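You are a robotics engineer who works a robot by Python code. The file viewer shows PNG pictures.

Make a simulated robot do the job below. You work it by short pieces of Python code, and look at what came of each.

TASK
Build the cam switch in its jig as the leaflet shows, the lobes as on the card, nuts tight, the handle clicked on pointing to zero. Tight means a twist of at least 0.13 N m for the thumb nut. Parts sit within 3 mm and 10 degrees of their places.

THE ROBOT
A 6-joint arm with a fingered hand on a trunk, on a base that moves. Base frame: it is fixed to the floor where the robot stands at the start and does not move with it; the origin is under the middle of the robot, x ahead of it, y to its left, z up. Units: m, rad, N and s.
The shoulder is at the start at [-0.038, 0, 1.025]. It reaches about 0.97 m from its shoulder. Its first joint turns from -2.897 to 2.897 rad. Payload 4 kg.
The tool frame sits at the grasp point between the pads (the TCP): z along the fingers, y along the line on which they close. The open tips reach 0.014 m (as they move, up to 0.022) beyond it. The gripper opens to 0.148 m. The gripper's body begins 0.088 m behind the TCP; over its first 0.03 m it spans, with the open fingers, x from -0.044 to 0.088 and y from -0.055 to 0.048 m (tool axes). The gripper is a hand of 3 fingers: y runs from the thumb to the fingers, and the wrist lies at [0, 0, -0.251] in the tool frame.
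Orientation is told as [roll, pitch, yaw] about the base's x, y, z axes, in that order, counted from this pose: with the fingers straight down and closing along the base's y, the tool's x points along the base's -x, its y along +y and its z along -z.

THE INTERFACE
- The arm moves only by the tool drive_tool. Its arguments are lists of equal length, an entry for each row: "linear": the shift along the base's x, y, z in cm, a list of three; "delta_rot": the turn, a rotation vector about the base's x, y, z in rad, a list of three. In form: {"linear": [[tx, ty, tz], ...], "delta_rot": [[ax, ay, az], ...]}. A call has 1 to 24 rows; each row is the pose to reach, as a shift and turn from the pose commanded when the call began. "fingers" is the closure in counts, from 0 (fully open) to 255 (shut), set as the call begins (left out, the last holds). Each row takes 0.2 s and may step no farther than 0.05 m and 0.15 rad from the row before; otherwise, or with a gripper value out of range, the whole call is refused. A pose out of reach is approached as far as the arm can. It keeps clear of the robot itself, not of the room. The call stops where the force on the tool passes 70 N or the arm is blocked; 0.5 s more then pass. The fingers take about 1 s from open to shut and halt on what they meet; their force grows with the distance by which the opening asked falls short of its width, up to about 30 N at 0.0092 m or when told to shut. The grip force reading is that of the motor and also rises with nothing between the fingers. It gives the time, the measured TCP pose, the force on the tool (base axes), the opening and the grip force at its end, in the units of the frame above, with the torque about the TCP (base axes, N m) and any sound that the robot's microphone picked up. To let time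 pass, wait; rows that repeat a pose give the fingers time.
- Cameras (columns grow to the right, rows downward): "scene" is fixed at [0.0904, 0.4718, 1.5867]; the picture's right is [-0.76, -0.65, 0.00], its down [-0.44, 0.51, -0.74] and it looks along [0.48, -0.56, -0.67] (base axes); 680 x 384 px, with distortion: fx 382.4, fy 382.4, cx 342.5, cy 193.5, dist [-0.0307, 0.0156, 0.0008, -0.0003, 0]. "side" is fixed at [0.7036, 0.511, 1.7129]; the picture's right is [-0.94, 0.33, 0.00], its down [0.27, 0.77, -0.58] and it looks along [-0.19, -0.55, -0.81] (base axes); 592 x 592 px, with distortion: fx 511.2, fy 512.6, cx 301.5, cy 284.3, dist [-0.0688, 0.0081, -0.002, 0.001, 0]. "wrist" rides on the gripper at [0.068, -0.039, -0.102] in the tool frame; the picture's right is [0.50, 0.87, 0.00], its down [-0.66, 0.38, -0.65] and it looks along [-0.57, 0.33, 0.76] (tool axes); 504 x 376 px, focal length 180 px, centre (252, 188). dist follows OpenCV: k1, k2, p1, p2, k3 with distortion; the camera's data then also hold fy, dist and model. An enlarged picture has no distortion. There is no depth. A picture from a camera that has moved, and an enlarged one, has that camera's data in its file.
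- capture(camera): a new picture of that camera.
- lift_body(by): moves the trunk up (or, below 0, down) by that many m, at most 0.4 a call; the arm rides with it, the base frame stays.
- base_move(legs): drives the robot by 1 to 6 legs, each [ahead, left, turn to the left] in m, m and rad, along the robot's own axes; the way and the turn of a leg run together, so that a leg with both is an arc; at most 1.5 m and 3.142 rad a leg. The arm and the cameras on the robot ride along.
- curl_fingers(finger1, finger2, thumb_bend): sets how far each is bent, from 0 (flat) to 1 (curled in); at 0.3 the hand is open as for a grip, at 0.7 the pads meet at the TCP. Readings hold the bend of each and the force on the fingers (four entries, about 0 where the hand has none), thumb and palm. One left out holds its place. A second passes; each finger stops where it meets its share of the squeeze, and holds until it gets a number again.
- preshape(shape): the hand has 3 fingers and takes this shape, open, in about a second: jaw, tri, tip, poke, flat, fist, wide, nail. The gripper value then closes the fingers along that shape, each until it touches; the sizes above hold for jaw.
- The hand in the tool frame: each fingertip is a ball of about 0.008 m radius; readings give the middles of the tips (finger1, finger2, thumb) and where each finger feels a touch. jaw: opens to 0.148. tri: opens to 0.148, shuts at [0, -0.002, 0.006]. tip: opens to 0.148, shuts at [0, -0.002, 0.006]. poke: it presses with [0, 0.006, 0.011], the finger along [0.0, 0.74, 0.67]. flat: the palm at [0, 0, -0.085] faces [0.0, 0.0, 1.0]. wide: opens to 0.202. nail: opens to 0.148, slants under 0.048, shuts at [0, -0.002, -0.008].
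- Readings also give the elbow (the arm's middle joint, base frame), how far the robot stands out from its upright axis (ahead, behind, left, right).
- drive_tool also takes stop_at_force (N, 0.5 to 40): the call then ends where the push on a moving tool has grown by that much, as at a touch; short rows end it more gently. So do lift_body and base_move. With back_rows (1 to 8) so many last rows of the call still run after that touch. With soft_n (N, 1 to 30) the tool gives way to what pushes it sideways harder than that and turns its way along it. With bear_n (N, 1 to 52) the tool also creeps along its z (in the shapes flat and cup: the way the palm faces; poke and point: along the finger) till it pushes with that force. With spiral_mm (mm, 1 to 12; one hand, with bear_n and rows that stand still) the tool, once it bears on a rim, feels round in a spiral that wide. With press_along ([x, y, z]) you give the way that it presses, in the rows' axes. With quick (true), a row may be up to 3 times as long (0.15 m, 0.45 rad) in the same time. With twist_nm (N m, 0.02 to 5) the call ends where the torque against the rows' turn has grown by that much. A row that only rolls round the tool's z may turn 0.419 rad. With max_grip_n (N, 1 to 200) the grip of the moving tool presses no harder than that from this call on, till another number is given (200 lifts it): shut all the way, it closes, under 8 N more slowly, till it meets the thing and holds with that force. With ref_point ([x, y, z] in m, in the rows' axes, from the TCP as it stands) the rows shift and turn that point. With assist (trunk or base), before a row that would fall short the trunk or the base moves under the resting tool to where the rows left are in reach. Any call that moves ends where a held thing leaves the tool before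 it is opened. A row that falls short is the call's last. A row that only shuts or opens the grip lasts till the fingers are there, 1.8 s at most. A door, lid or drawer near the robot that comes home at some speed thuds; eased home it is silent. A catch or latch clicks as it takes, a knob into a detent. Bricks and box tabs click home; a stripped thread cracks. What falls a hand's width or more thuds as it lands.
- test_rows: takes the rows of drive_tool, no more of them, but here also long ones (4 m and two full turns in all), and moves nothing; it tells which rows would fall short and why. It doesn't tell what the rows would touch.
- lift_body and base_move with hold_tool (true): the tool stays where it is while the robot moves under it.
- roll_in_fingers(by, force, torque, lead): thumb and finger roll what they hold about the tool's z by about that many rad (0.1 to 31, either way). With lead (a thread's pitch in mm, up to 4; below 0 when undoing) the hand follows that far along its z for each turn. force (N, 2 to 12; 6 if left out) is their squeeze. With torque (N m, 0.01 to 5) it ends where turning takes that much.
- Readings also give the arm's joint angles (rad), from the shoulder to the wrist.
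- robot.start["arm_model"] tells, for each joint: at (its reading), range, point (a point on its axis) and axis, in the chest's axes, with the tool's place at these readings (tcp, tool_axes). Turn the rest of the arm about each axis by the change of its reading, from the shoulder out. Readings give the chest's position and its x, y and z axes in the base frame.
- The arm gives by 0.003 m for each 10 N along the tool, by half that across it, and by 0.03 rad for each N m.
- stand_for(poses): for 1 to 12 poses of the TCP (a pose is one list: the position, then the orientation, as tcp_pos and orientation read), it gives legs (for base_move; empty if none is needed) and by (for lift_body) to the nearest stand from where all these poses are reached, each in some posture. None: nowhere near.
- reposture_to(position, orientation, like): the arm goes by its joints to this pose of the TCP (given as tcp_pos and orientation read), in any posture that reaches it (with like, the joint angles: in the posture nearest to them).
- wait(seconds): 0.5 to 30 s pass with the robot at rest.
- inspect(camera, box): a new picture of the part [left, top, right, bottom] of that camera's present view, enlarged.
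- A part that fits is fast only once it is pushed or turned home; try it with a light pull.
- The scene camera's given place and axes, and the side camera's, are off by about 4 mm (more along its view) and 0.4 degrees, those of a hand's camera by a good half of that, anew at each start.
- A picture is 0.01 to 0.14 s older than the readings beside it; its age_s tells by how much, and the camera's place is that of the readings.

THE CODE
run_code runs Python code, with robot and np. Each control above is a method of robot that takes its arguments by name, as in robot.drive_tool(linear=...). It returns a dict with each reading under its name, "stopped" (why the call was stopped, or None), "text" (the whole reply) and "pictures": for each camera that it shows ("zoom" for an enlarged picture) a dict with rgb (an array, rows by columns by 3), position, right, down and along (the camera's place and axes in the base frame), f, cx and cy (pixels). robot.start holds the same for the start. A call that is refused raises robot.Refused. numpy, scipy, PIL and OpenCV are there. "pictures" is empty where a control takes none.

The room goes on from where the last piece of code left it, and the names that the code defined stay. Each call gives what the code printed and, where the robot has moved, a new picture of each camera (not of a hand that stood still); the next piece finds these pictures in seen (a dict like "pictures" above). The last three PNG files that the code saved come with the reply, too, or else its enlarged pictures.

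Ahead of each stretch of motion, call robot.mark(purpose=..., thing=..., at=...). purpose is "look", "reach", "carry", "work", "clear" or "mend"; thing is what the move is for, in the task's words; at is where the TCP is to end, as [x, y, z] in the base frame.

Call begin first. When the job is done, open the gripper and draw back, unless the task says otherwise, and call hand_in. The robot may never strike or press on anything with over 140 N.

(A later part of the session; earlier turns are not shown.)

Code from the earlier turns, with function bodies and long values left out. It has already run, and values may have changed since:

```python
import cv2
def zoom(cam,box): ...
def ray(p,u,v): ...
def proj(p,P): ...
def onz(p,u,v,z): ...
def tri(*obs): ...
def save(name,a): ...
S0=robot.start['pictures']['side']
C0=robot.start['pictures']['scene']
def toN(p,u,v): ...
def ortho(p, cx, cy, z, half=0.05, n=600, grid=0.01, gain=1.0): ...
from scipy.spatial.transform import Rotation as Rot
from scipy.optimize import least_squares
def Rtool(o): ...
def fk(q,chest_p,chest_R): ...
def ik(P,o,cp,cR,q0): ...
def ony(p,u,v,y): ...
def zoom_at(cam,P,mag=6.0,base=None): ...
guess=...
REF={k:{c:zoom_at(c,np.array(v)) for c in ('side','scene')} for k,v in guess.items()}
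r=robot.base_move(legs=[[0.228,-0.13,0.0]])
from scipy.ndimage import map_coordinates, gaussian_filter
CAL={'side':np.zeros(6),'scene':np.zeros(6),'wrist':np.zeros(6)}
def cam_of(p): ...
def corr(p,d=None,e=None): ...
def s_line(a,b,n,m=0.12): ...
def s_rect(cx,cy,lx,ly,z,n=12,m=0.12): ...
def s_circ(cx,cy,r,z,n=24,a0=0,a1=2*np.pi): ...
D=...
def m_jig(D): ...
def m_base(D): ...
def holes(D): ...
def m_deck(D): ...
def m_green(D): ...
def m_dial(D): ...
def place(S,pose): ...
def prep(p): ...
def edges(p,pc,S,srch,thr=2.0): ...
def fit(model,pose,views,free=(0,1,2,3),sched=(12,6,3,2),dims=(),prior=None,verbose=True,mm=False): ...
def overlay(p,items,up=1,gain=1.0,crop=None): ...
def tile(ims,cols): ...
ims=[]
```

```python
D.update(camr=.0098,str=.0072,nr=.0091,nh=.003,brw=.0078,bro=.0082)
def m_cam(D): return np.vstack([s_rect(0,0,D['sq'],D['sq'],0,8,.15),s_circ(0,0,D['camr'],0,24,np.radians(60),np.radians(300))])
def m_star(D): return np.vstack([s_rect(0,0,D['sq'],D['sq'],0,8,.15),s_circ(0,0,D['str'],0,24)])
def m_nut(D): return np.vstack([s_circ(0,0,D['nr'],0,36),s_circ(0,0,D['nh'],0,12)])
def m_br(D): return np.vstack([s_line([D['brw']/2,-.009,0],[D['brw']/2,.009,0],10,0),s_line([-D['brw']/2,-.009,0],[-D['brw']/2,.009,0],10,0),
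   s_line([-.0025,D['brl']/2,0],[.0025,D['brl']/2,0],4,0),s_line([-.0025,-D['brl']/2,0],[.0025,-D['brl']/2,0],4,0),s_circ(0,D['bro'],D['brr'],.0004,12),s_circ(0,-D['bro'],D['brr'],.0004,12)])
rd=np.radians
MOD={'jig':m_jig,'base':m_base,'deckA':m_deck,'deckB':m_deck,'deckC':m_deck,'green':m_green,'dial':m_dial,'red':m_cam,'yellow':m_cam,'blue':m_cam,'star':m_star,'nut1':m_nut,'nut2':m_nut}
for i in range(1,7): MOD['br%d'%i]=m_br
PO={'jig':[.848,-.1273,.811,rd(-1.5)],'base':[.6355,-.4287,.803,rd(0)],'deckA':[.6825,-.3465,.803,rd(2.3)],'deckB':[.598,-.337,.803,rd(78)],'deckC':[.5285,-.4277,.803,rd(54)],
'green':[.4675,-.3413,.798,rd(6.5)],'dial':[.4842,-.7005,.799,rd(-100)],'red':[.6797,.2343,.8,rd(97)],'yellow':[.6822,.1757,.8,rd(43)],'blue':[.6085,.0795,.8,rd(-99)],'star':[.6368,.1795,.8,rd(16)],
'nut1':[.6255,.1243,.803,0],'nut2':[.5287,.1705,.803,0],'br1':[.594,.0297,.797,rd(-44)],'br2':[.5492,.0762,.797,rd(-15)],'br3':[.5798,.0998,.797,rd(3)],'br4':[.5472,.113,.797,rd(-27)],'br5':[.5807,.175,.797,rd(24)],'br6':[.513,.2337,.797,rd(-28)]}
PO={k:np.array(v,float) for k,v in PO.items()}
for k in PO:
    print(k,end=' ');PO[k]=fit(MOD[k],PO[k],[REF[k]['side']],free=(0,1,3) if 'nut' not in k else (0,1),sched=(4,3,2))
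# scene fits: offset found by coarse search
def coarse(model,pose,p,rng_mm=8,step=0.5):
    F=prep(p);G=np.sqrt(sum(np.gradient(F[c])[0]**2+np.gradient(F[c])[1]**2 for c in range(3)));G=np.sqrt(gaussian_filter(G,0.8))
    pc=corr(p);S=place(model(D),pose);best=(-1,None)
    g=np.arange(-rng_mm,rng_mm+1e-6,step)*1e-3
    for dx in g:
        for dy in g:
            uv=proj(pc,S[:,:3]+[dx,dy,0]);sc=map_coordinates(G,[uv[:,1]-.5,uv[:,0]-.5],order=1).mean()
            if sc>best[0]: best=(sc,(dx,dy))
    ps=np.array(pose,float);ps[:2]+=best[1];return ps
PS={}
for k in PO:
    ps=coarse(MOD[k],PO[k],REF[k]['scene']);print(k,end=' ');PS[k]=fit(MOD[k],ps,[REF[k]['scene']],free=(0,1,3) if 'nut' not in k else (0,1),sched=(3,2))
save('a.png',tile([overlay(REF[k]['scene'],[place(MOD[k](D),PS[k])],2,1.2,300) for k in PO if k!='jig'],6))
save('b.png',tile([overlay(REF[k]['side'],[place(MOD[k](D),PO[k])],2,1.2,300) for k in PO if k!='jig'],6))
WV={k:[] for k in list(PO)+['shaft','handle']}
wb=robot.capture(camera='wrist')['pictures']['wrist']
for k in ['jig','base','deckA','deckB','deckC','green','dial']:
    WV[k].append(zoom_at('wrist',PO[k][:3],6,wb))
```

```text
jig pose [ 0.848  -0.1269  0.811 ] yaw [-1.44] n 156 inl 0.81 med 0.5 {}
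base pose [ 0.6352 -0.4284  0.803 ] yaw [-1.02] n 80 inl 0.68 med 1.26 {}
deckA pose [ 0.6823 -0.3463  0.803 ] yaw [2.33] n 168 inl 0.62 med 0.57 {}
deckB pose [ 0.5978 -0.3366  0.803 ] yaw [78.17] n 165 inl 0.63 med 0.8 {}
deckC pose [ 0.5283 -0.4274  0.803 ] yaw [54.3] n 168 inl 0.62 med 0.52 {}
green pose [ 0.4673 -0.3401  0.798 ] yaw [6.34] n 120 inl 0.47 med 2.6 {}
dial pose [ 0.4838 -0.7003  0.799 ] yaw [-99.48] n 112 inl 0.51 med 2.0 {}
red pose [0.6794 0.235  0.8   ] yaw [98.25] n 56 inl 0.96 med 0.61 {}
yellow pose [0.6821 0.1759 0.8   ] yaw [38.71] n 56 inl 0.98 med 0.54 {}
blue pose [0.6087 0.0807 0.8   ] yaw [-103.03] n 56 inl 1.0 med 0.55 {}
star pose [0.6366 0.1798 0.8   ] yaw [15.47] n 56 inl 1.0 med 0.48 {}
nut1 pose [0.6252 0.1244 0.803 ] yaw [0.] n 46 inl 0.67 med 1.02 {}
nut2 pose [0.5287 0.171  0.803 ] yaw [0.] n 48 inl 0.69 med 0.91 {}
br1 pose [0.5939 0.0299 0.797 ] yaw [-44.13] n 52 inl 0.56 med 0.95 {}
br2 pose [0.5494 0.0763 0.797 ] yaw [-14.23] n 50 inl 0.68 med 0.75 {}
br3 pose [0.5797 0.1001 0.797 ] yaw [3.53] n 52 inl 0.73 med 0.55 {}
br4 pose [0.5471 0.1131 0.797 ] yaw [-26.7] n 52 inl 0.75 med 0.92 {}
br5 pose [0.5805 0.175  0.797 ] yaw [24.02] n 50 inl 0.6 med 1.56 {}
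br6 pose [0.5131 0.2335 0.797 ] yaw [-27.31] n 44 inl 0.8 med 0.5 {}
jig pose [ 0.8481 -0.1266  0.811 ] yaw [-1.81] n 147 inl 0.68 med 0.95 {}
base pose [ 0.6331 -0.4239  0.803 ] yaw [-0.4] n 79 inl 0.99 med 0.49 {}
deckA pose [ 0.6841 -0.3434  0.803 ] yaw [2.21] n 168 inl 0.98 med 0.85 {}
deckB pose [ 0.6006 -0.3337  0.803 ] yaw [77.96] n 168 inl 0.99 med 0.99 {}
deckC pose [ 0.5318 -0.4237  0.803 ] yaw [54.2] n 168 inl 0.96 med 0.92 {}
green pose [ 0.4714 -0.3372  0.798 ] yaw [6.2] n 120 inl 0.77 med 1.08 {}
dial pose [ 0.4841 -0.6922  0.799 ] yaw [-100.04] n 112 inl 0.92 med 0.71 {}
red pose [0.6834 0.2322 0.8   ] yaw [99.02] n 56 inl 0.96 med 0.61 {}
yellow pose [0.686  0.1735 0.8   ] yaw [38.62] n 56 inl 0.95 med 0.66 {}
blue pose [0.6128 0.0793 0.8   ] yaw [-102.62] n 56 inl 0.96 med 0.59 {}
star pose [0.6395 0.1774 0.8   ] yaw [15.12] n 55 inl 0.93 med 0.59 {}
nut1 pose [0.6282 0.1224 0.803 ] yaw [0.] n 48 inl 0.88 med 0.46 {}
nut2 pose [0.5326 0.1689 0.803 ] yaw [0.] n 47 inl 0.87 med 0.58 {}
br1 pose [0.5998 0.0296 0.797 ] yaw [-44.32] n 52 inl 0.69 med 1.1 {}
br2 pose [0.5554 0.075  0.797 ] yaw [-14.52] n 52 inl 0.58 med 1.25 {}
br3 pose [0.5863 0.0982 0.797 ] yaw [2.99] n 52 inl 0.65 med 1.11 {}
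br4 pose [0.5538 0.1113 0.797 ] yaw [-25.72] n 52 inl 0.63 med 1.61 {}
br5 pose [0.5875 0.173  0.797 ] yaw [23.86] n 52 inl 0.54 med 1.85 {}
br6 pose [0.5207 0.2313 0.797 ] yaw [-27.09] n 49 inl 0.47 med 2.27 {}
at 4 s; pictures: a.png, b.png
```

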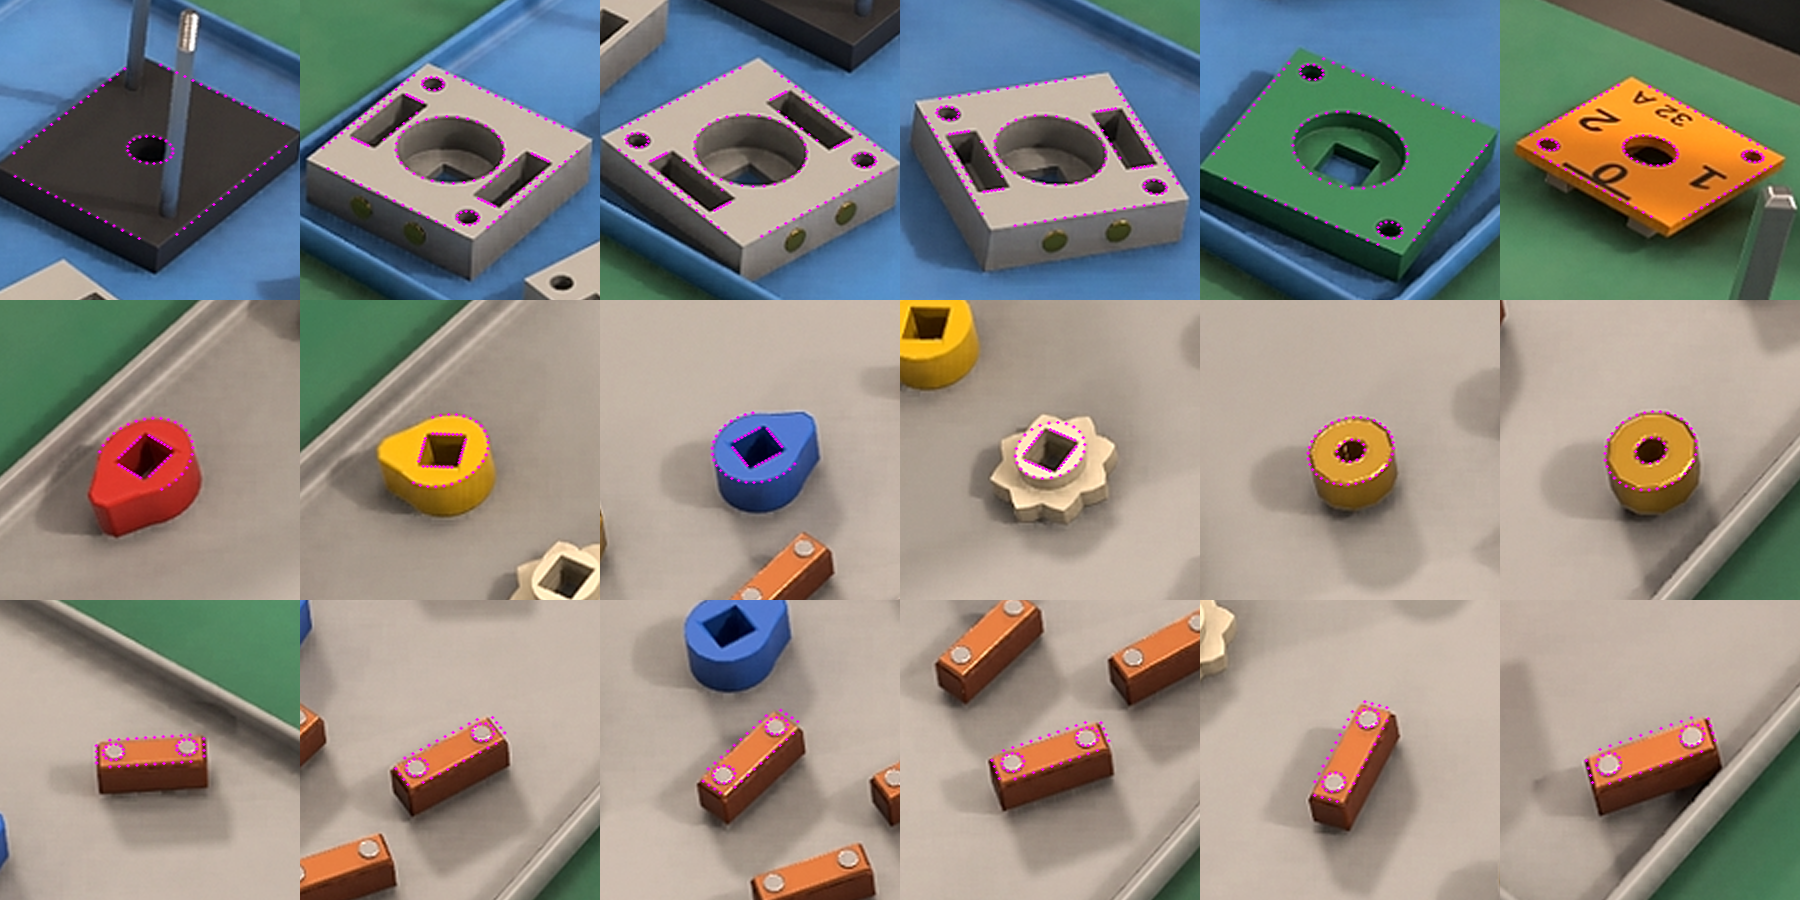

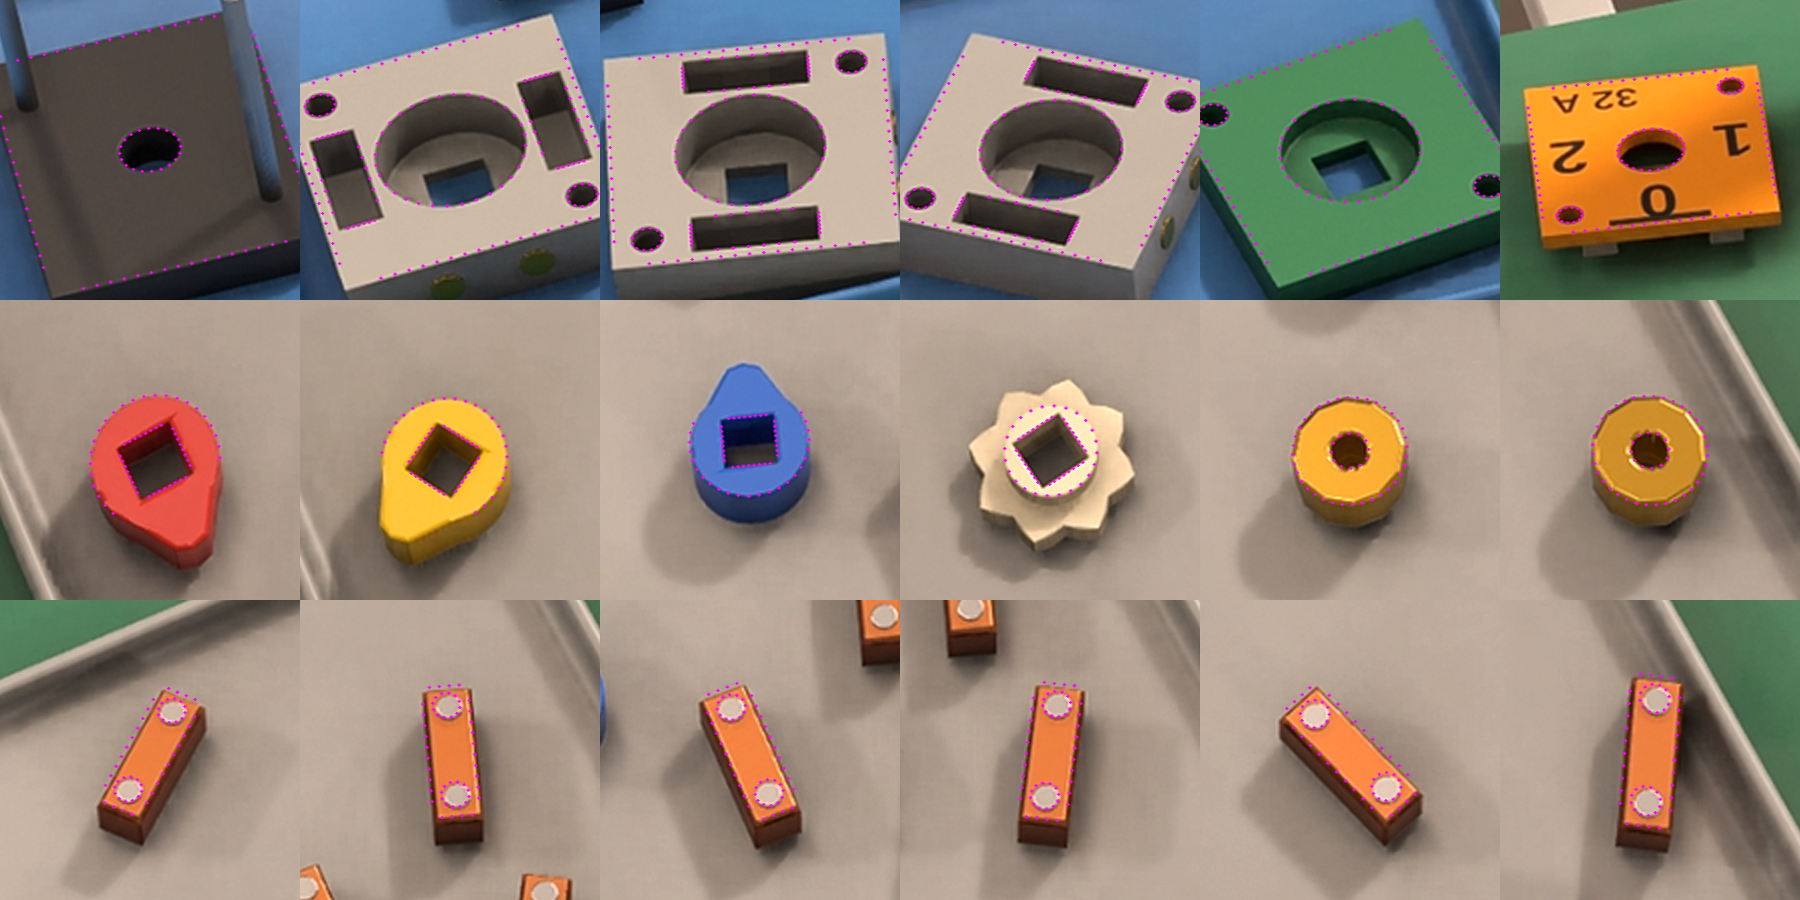

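```python
LOG=[];ST={'r':r}
def note_(r,show=True):
    ST['r']=r;LOG.append({k:v for k,v in r.items() if k not in('pictures','text')})
    if show:
        print('t',r['clock'],'tcp',r['tcp_pos'],'rpy',np.degrees(r['orientation']).round(2),'F',r['contact_force'],'M',r['moment'],'w',r['grip_width'],'gf',r['grip_force'],'ff',r['finger forces'],'\n  tips',r['fingertips'],'q',r['joint angles'],'STOP:' ,r['stopped'])
        known=('clock','tcp_pos','orientation','contact_force','moment','grip_width','grip_force','shape','bend','finger forces','fingertips','joint angles','elbow','trunk travel','robot x','stands out','chest')
        ex=[l for l in r['text'].split('\n') if l and not l.startswith(known)]
        if ex: print('  >>',' | '.join(ex))
    return r
def cur():
    r=ST['r'];o=r['orientation'];y=o[2]
    if y>rd(125): y-=2*np.pi
    if 'yaw' in ST: y=y+2*np.pi*round((ST['yaw']-y)/(2*np.pi))
    return np.array(r['tcp_pos'],float),np.array([o[0],o[1],y],float)
def plan(wps,v=0.04,w=0.13,blend=0.03,nmin=2,tilt=None):
    p0,o0=cur();P=[np.r_[p0,o0[2]]]+[np.array(x,float) for x in wps]
    pts=[P[0]];sc=np.array([1,1,1,v/w])
    for i in range(1,len(P)-1):
        a,b,c=P[i-1],P[i],P[i+1];la=np.linalg.norm((b-a)*sc);lb=np.linalg.norm((c-b)*sc)
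        bl=blend[i-1] if hasattr(blend,'__len__') else blend
        A=b+(a-b)*min(bl/max(la,1e-9),.5);B=b+(c-b)*min(bl/max(lb,1e-9),.5)
        for t in np.linspace(0,1,9): pts.append((1-t)**2*A+2*t*(1-t)*b+t*t*B)
    pts.append(P[-1]);pts=np.array(pts);d=np.diff(pts,axis=0)
    s=np.r_[0,np.cumsum(np.maximum(np.linalg.norm(d[:,:3],axis=1)/v,abs(d[:,3])/w)+1e-9)]
    n=nmin
    while True:
        k=np.arange(n)+.5;vel=np.minimum(1,np.minimum(k,n-k)/2.2)
        if s[-1]/vel.sum()*vel.max()<=1.0: break
        n+=1
    u=np.cumsum(vel)/vel.sum();Q=np.stack([np.interp(u*s[-1],s,pts[:,j]) for j in range(4)],1)
    Rm=Rot.from_euler('xyz',o0);tl0=(Rm*Rot.from_euler('z',-o0[2])).as_rotvec();tl1=np.zeros(3) if tilt is None else np.array(tilt,float)
    Rs=[Rot.from_rotvec(tl0*(1-ui)+tl1*ui)*Rot.from_euler('z',q[3]) for q,ui in zip(Q,u)]
    return p0,Rm,Q,Rs
def go(wps,v=0.04,w=0.13,blend=0.03,nmin=2,tilt=None,hold=0,test=False,show=True,keep_tilt=False,**kw):
    if keep_tilt:
        o0=cur()[1];tilt=(Rot.from_euler('xyz',o0)*Rot.from_euler('z',-o0[2])).as_rotvec()
    p0,Rm,Q,Rs=plan(wps,v,w,blend,nmin,tilt)
    Q=np.vstack([Q]+[Q[-1:]]*hold);Rs=Rs+[Rs[-1]]*hold
    i=0;pb,Rb=p0,Rm
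    while i<len(Q):
        j=min(i+24,len(Q))
        while j>i+1 and abs(Q[i:j,3]-(Q[i-1,3] if i else cur()[1][2])).max()>3.0: j-=1
        lin=((Q[i:j,:3]-pb)*100).tolist();rot=[(R*Rb.inv()).as_rotvec().tolist() for R in Rs[i:j]]
        if test: print(len(Q),robot.test_rows(linear=lin,delta_rot=rot)['text']);return
        r=robot.drive_tool(linear=lin,delta_rot=rot,**kw);kw.pop('fingers',None)
        ST['yaw']=Q[j-1,3];note_(r,show and (j==len(Q) or bool(r['stopped'])))
        if r['stopped']: return r
        pb,Rb=Q[j-1,:3],Rs[j-1];i=j
    return r
def cnt(rr): return int(round((0.082-rr)/0.074*255))
def wpic(): return robot.capture(camera='wrist')['pictures']['wrist']
robot.mark(purpose='reach',thing='base plate',at=[0.635,-0.427,0.88])
r=go([[0.635,-0.427,0.96,0],[0.635,-0.427,0.885,0]],blend=0.06,fingers=cnt(0.050))
```

```text
t 6.8 tcp [0.6357, -0.4274, 0.8869] rpy [0.06 0.   0.17] F [1.1, 0.5, 0.7] M [-0.03, 0.01, -0.02] w 0.0838 gf 0.0 ff [0.0, 0.0, 0.0, 0.1, 0.0, 0.0] 
  tips [[0.0424, 0.0252, 0.0056], [-0.0424, 0.0246, 0.006], [-0.0001, -0.0505, 0.0059]] q [0.611, 0.614, 0.0, 1.733, 0.12, 0.689, -2.272] STOP: None
  >> joints allow a turn about the tool's z of: [5.236, -0.698]
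at 7 s; pictures: scene, wrist, side
```

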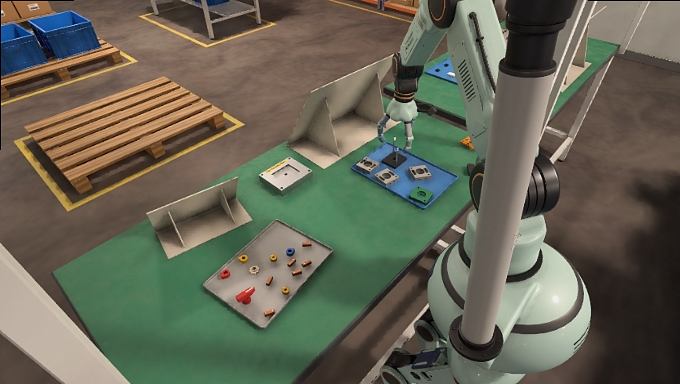

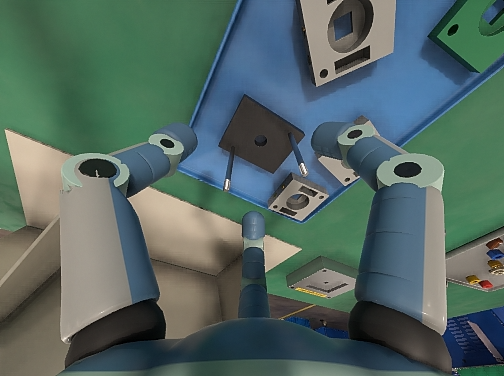

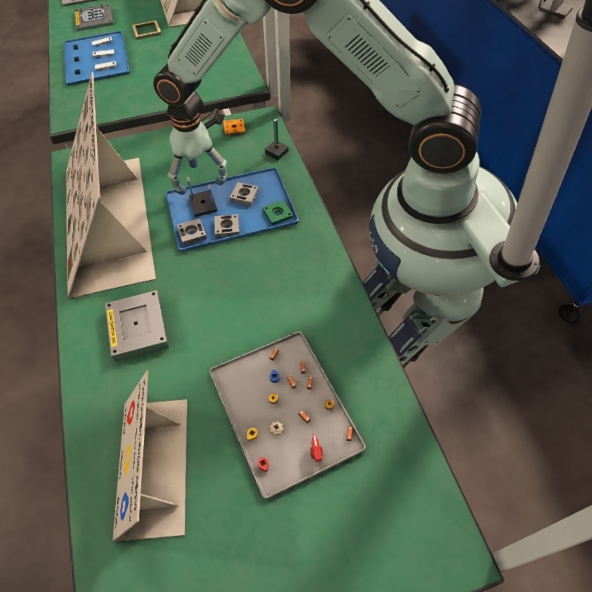

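```python
wb=wpic()
for k,m in [('jig',4),('base',4),('deckA',6),('deckC',3),('green',3)]:
    WV[k].append(zoom_at('wrist',PO[k][:3],m,wb))
hs=zoom_at('side',[0.635,-0.427,0.91]);hc=zoom_at('scene',[0.635,-0.427,0.9]);hw=zoom('wrist',[140,80,380,260])
OBS=[]  # (name, picture, own pose estimate in that picture)
for k in PO:
    OBS.append([k,REF[k]['side'],PO[k].copy()]);OBS.append([k,REF[k]['scene'],PS[k].copy()])
ims=[]
for k in WV:
    for p in WV[k]:
        ps=coarse(MOD[k],PO[k],p,10,0.7);print(k,end=' ');ps=fit(MOD[k],ps,[p],sched=(5,3,2),prior=[1,1,.004,1])
        OBS.append([k,p,ps]);ims.append(overlay(p,[place(MOD[k](D),ps)],gain=1.2))
save('a.png',tile(ims,4));save('b.png',tile([hs['rgb'],hc['rgb'],hw['rgb']],3))
```

```text
jig pose [ 0.8662 -0.1291  0.8029] yaw [-1.47] n 88 inl 0.76 med 0.41 {}
jig pose [ 0.8438 -0.1268  0.8111] yaw [-0.99] n 63 inl 0.84 med 0.61 {}
base pose [ 0.6355 -0.418   0.8095] yaw [-0.47] n 51 inl 0.92 med 0.16 {}
base pose [ 0.6362 -0.419   0.8019] yaw [-0.39] n 33 inl 0.91 med 0.12 {}
deckA pose [ 0.6919 -0.3421  0.8038] yaw [2.33] n 104 inl 0.59 med 1.09 {}
deckA pose [ 0.6907 -0.3435  0.803 ] yaw [0.88] n 71 inl 0.59 med 1.34 {}
deckB pose [ 0.6059 -0.3257  0.802 ] yaw [77.78] n 96 inl 0.58 med 0.97 {}
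deckC pose [ 0.5326 -0.4159  0.794 ] yaw [54.08] n 100 inl 0.6 med 1.19 {}
deckC pose [ 0.5379 -0.4195  0.8008] yaw [54.27] n 50 inl 0.58 med 0.93 {}
green pose [ 0.4586 -0.3398  0.813 ] yaw [6.94] n 54 inl 0.52 med 1.83 {}
green pose [ 0.469  -0.3325  0.7997] yaw [6.23] n 29 inl 0.86 med 0.23 {}
dial pose [ 0.4861 -0.6822  0.8182] yaw [-99.96] n 72 inl 0.88 med 0.28 {}
at 7 s; pictures: none, as the robot has not moved
```

```python
save('a.png',tile(ims,3));save('b.png',tile([hs['rgb'],hc['rgb']],2));save('c.png',hw['rgb'])
```

```text
at 7 s; pictures: a.png, b.png, c.png
```

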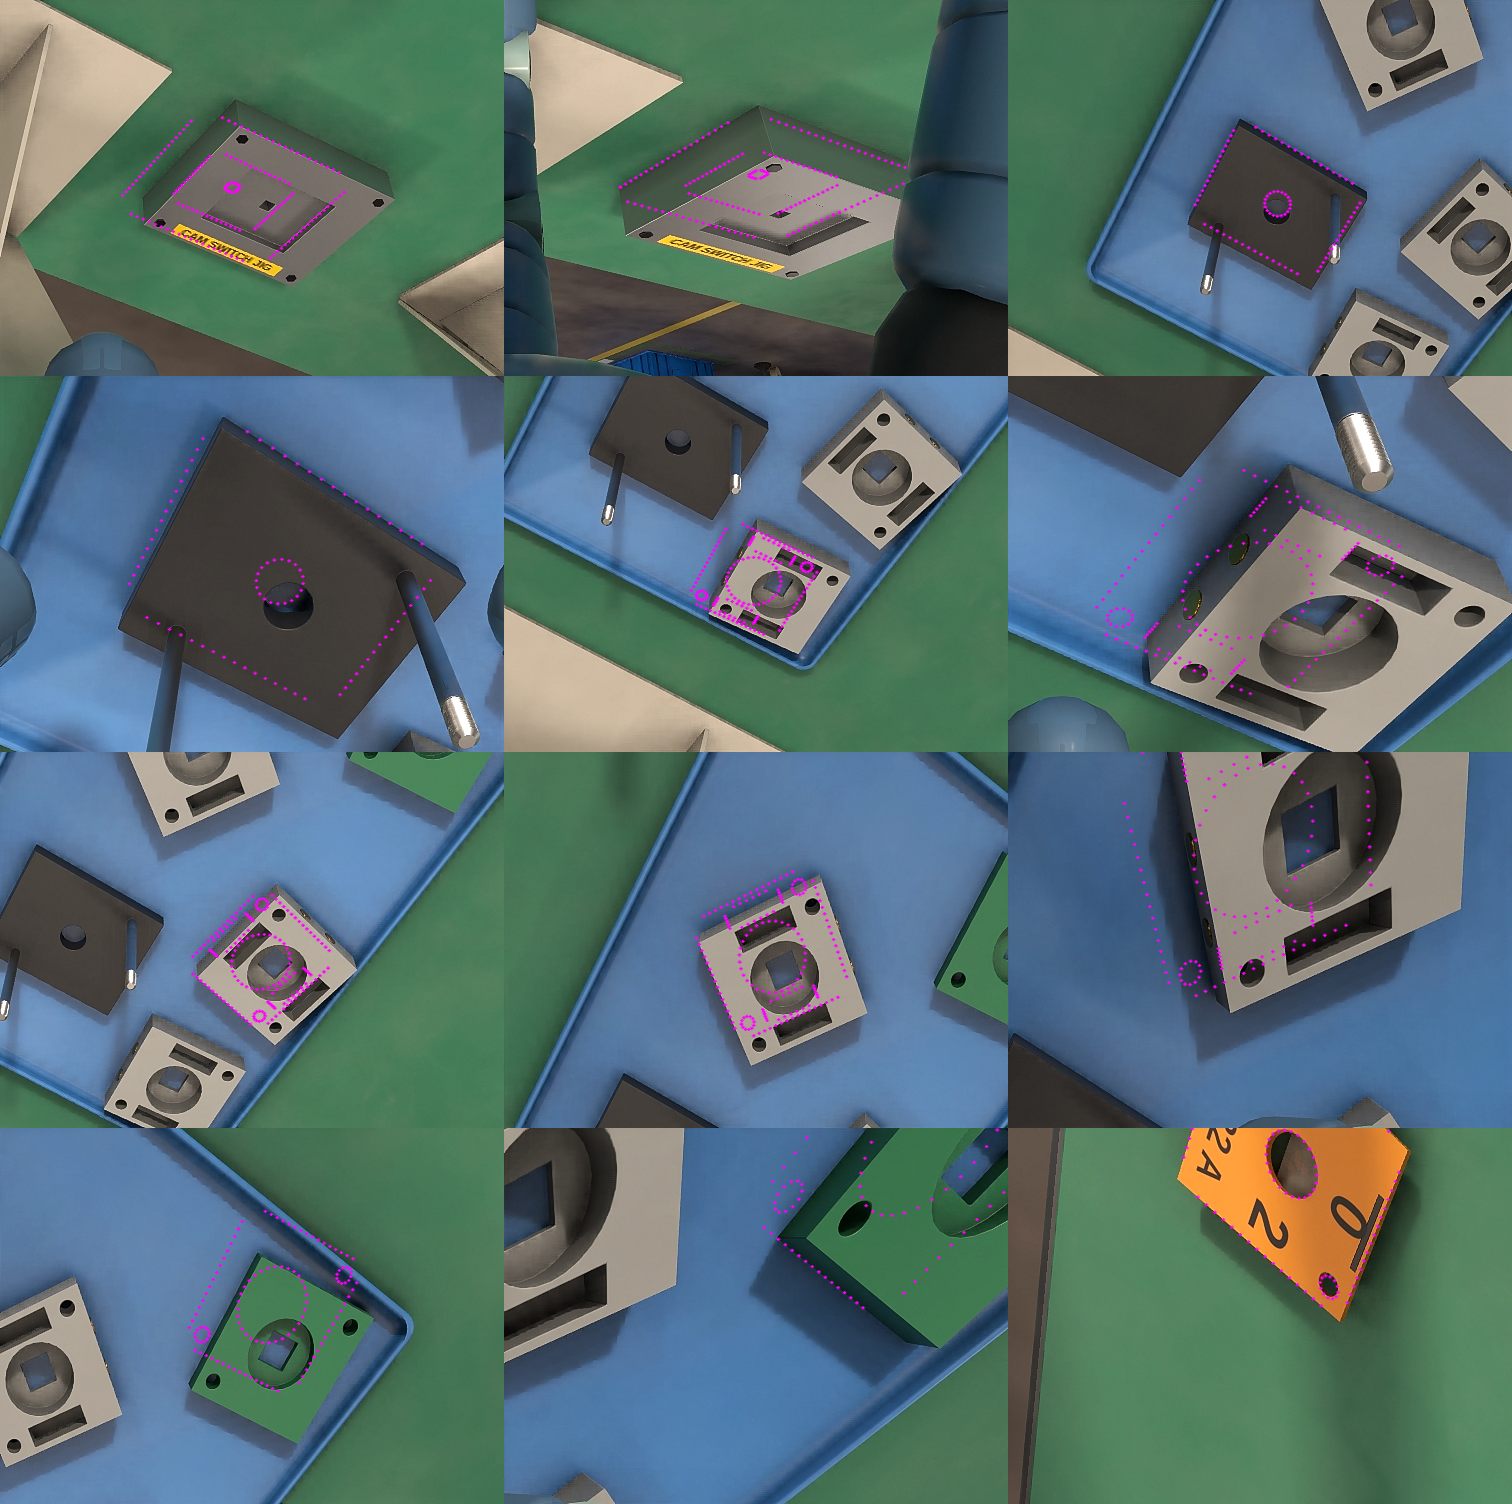

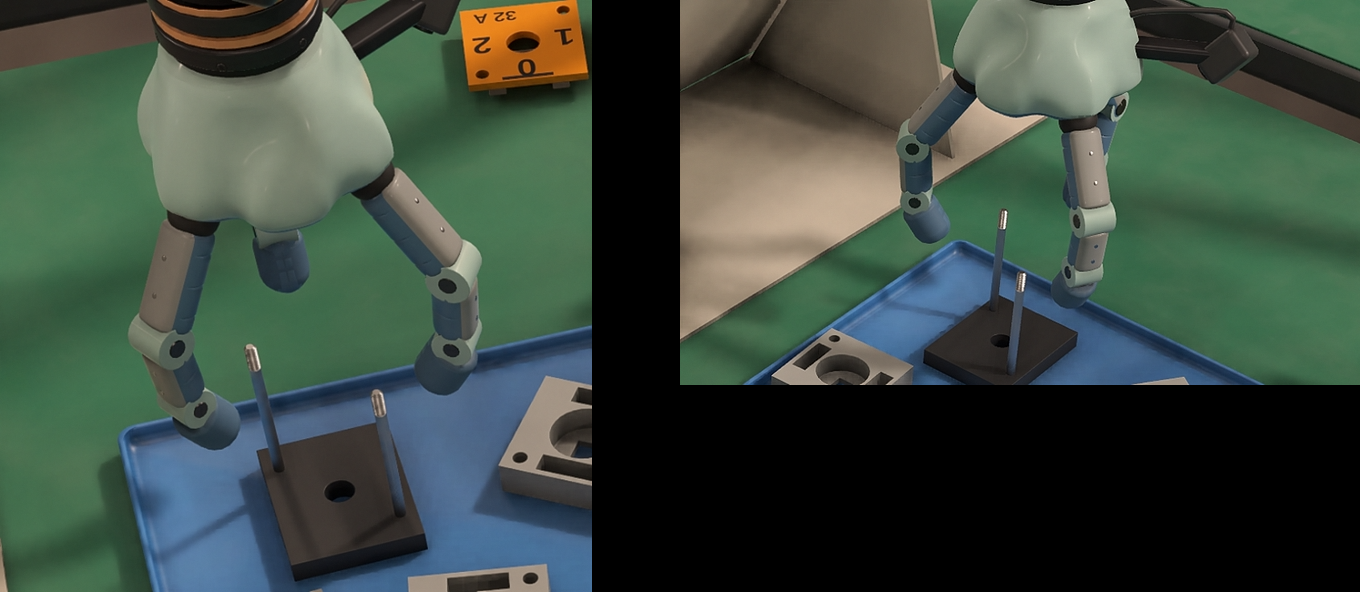

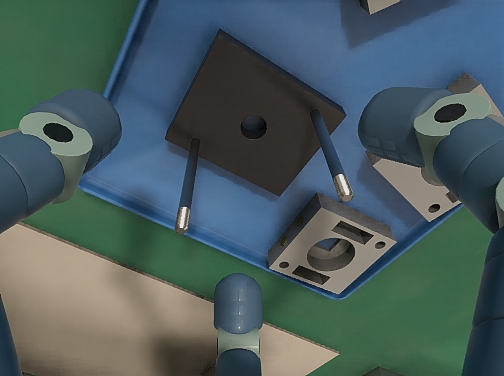

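```python
print(tri((WV['base'][0],269,211),(WV['base'][1],288,229)),tri((WV['deckA'][0],274,213),(WV['deckA'][1],322,265)),tri((WV['jig'][0],267,205),(WV['jig'][1],278,214)))
man=[]
for k in PO:
    for c,pp in (('side',PO),('scene',PS)): man.append((k,REF[k][c],proj(REF[k][c],pp[k][:3])[0],0))
for k,i,uv,dz in [('jig',0,(267,205),-.006),('jig',1,(278,214),-.006),('base',0,(269,211),0),('base',1,(288,229),0),('deckA',0,(274,213),0),('deckA',1,(322,265),0),('deckB',0,(277,221),0),('deckC',0,(280,222),0),('green',0,(281,225),0)]:
    man.append((k,WV[k][i],np.array(uv,float),dz))
ks=list(PO)
sig={'side':np.array([.004,.004,.007,.007,.007,.007]),'scene':np.array([.004,.004,.007,.007,.007,.007]),'wrist':np.array([.0022,.0022,.004,.004,.004,.004])}
def f(x):
    cal={c:x[6*i:6*i+6] for i,c in enumerate(sig)};X=dict(zip(ks,x[18:].reshape(-1,3)));r=[cal[c]/sig[c] for c in sig]
    for k,p,uv,dz in man: r.append((proj(corr(p,cal[cam_of(p)]),X[k]+[0,0,dz])[0]-uv)/1.0)
    for grp in (['deckA','deckB','deckC'],['red','yellow','blue'],['br%d'%i for i in range(1,7)],['nut1','nut2']):
        z=np.array([X[k][2] for k in grp]);r.append((z-z.mean())/0.0002)
    r.append([(X['deckA'][2]-X['red'][2]-0.004)/0.002])
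    return np.concatenate(r)
s=least_squares(f,np.r_[np.zeros(18),np.concatenate([PO[k][:3] for k in ks])],x_scale=1e-3)
print(s.x[:18].reshape(3,6).round(4),abs(s.fun).max())
for i,c in enumerate(sig): CAL[c]=s.x[6*i:6*i+6].copy()
for k,X in zip(ks,s.x[18:].reshape(-1,3)): PO[k][:3]=X;print(k,X.round(4))
```

```text
(array([ 0.63503684, -0.41794949,  0.81760564]), [0.00048684398043865923, 0.00048684398043850137]) (array([ 0.67809194, -0.33514712,  0.82576571]), [0.00013283796444682225, 0.00013283796444696244]) (array([ 0.84431311, -0.11768821,  0.82475692]), [0.001070246836143294, 0.0010702468361433268])
[[ 0.001  -0.0018  0.0032  0.001  -0.0005  0.0015]
 [-0.0015 -0.0012 -0.005   0.0053 -0.0017 -0.0012]
 [-0.     -0.0002  0.0022  0.0019  0.0016  0.0005]] 2.5581850309632443
jig [ 0.8432 -0.1179  0.8289]
base [ 0.6345 -0.4176  0.8169]
deckA [ 0.6803 -0.3326  0.8214]
deckB [ 0.5982 -0.3223  0.8216]
deckC [ 0.5298 -0.4118  0.8215]
green [ 0.4703 -0.3256  0.8169]
dial [ 0.4855 -0.682   0.8154]
red [0.6783 0.2367 0.8174]
yellow [0.681  0.1788 0.8175]
blue [0.609  0.0856 0.8175]
star [0.6363 0.182  0.8157]
nut1 [0.6251 0.1276 0.8188]
nut2 [0.5304 0.1735 0.8188]
br1 [0.5948 0.0374 0.817 ]
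br2 [0.5511 0.0825 0.817 ]
br3 [0.5809 0.1056 0.8171]
br4 [0.5491 0.1185 0.817 ]
br5 [0.5819 0.179  0.8171]
br6 [0.516  0.2363 0.817 ]
at 7 s; pictures: none, as the robot has not moved
```

```python
VIEWS=[]   # (part name, picture)
for k in PO:
    VIEWS+= [(k,REF[k]['side']),(k,REF[k]['scene'])]+[(k,p) for p in WV[k]]
STN={}
def skey(p): return tuple(np.round(np.r_[p['position'],p['along']],4))
GROUPS=[['deckA','deckB','deckC'],['red','yellow','blue'],['br%d'%i for i in range(1,7)],['nut1','nut2']]
def bundle(views,dims=(),sched=(4,2.5,2),snoise=(.0003,.0008),names=None):
    from scipy.sparse import lil_matrix
    ks=sorted({k for k,p in views});st=sorted({skey(p) for k,p in views if cam_of(p)=='wrist'});cams=list(sig)
    x=np.r_[np.concatenate([CAL[c] for c in cams]),np.concatenate([PO[k][:4] for k in ks]),[D[d] for d in dims],np.concatenate([STN.get(s_,np.zeros(6)) for s_ in st])]
    o1=18;o2=o1+4*len(ks);o3=o2+len(dims);yaw0=x[o1+3:o2:4].copy();d0=x[o2:o3].copy()
    meta=[(ks.index(k),cams.index(cam_of(p)),st.index(skey(p)) if cam_of(p)=='wrist' else -1) for k,p in views]
    def geo(x,i,d,cache):
        k,p=views[i];a,c,s_=meta[i]
        if k not in cache: cache[k]=place(MOD[k](d),x[o1+4*a:o1+4*a+4])
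        return corr(p,x[6*c:6*c+6],x[o3+6*s_:o3+6*s_+6] if s_>=0 else None),cache[k]
    def getd(x): d=dict(D);d.update(zip(dims,x[o2:o3]));return d
    for sr in sched:
        d=getd(x);ch={};E=[edges(views[i][1],*geo(x,i,d,ch),sr) for i in range(len(views))]
        def f(x):
            d=getd(x);ch={};r=[]
            for i,(e,n,ok) in enumerate(E):
                pc,S=geo(x,i,d,ch);q=(((proj(pc,S[:,:3])-e)*n).sum(1)/max(.4,sr/6))[ok]
                r.append(0.5*np.sign(q)*np.sqrt(np.log1p(q*q)))
            r+=[x[6*i:6*i+6]/sig[c] for i,c in enumerate(cams)]
            r.append((x[o3:].reshape(-1,6)/np.repeat(snoise,3)).ravel());r.append((x[o1+3:o2:4]-yaw0)/0.1);r.append((x[o2:o3]-d0)/.002)
            for g in GROUPS:
                z=np.array([x[o1+4*ks.index(k)+2] for k in g if k in ks])
                if len(z): r.append((z-z.mean())/1e-4)
            return np.concatenate(r)
        n=len(f(x));sp=lil_matrix((n,len(x)),dtype=int);j=0
        for (a,c,s_),(e,nn,ok) in zip(meta,E):
            m=ok.sum();sp[j:j+m,6*c:6*c+6]=1;sp[j:j+m,o1+4*a:o1+4*a+4]=1;sp[j:j+m,o2:o3]=1
            if s_>=0: sp[j:j+m,o3+6*s_:o3+6*s_+6]=1
            j+=m
        # own Gauss-Newton with grouped differences
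        for it in range(4):
            r0=f(x);J=np.zeros((n,len(x)));blocks=[list(range(q,18,6)) for q in range(6)]+[list(range(o1+q,o2,4)) for q in range(4)]+[[q] for q in range(o2,o3)]+[list(range(o3+q,len(x),6)) for q in range(6)]
            spd=sp[:j].toarray().astype(bool)
            for b in blocks:
                dx=np.zeros(len(x));dx[b]=1e-6;df=(f(x+dx)-r0)[:j]/1e-6
                J[:j,b]=df[:,None]*spd[:,b]
            J[j:j+18,:18]=np.diag(1/np.concatenate([sig[c] for c in cams]));q=j+18;m=len(x)-o3
            J[q:q+m,o3:]=np.diag(1/np.tile(np.repeat(snoise,3),len(st)));q+=m
            for a in range(len(ks)): J[q+a,o1+4*a+3]=10
            q+=len(ks)
            for a in range(len(dims)): J[q+a,o2+a]=500
            q+=len(dims)
            for g in GROUPS:
                idx=[o1+4*ks.index(k)+2 for k in g if k in ks];m=len(idx)
                if m: J[q:q+m,idx]=(np.eye(m)-1/m)/1e-4;q+=m
            Hh=J.T@J;x=x-np.linalg.solve(Hh+1e-6*np.eye(len(x)),J.T@r0)
    sd=np.sqrt(np.diag(np.linalg.inv(Hh+1e-6*np.eye(len(x)))))
    for i,c in enumerate(cams): CAL[c]=x[6*i:6*i+6].copy();print(c,(CAL[c]*1e3).round(2),'sd',(sd[6*i:6*i+6]*1e3).round(2))
    for a,k in enumerate(ks):
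        PO[k]=x[o1+4*a:o1+4*a+4].copy()
        if names is None or k in names: print(k,PO[k][:3].round(4),np.degrees(PO[k][3]).round(2),'sd',(sd[o1+4*a:o1+4*a+3]*1e3).round(2))
    D.update(zip(dims,x[o2:o3]));print({d:round(D[d]*1e3,2) for d in dims})
    for i,s_ in enumerate(st): STN[s_]=x[o3+6*i:o3+6*i+6].copy()
    print('station noise',(x[o3:].reshape(-1,6)*1e3).round(2).tolist()[-6:],'med',np.median(abs(r0[:j])).round(3))
import time;t=time.time()
bundle(VIEWS,dims=('jx','jy','px','py','pd','jh','bx','by','bh','w','cr','ho','hr','so','sx','sy','gr','dr','sq','camr','str','nr','nh','brl','brw','bro','brr'),sched=(7,4,3,2))
print(time.time()-t)
save('a.png',tile([overlay(p,[place(MOD[k](D),PO[k])],gain=1.2) for k in WV for p in WV[k]],3))
```

```text
side [ 2.66 10.02 -8.57  0.14 -3.59 -0.31] sd [2.25 2.05 2.24 0.52 1.31 1.69]
scene [-12.32   5.06 -12.24   6.28  -4.36  -3.31] sd [2.21 1.93 2.43 0.64 1.52 1.41]
wrist [ 6.18  8.24  9.97  3.36  2.   -2.23] sd [1.74 1.69 2.42 0.74 1.36 1.71]
base [ 0.6424 -0.4063  0.8146] -0.22 sd [1.97 1.68 2.27]
blue [0.6153 0.0994 0.815 ] -102.79 sd [1.88 1.71 2.27]
br1 [0.601  0.0508 0.8143] -44.0 sd [1.86 1.69 2.27]
br2 [0.5569 0.0963 0.8143] -14.29 sd [1.87 1.69 2.27]
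br3 [0.5872 0.1196 0.8143] 3.59 sd [1.88 1.7  2.27]
br4 [0.5548 0.1325 0.8143] -26.19 sd [1.89 1.7  2.27]
br5 [0.5877 0.1933 0.8143] 24.03 sd [1.92 1.73 2.27]
br6 [0.521  0.2508 0.8143] -27.12 sd [1.95 1.74 2.27]
deckA [ 0.6887 -0.32    0.8198] 2.4 sd [1.92 1.69 2.27]
deckB [ 0.6055 -0.3104  0.8197] 78.25 sd [1.91 1.65 2.27]
deckC [ 0.5376 -0.3998  0.8198] 54.35 sd [1.96 1.65 2.27]
dial [ 0.4937 -0.6719  0.8132] -99.71 sd [2.21 1.71 2.29]
green [ 0.4773 -0.3142  0.8146] 6.4 sd [1.91 1.64 2.27]
jig [ 0.8515 -0.1046  0.8265] -1.32 sd [1.89 1.79 2.27]
nut1 [0.6314 0.1414 0.8162] -0.04 sd [1.9  1.72 2.27]
nut2 [0.536  0.1873 0.8162] 0.04 sd [1.91 1.72 2.27]
red [0.6845 0.2514 0.8149] 98.53 sd [1.96 1.78 2.27]
star [0.6424 0.1963 0.8131] 15.57 sd [1.93 1.74 2.27]
yellow [0.6873 0.1932 0.8149] 38.85 sd [1.93 1.76 2.27]
{'jx': np.float64(110.61), 'jy': np.float64(130.65), 'px': np.float64(57.18), 'py': np.float64(71.44), 'pd': np.float64(5.93), 'jh': np.float64(8.36), 'bx': np.float64(56.25), 'by': np.float64(71.06), 'bh': np.float64(6.24), 'w': np.float64(56.34), 'cr': np.float64(14.87), 'ho': np.float64(21.11), 'hr': np.float64(3.06), 'so': np.float64(21.11), 'sx': np.float64(8.92), 'sy': np.float64(25.0), 'gr': np.float64(14.11), 'dr': np.float64(8.01), 'sq': np.float64(8.61), 'camr': np.float64(9.49), 'str': np.float64(7.14), 'nr': np.float64(8.81), 'nh': np.float64(2.86), 'brl': np.float64(23.03), 'brw': np.float64(6.93), 'bro': np.float64(8.04), 'brr': np.float64(1.95)}
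station noise [[0.05, 0.02, -0.02, 0.27, -0.15, 0.72], [0.07, 0.12, 0.09, -0.27, 0.24, -0.61]] med 0.172
27.530210733413696
at 7 s; pictures: a.png
```

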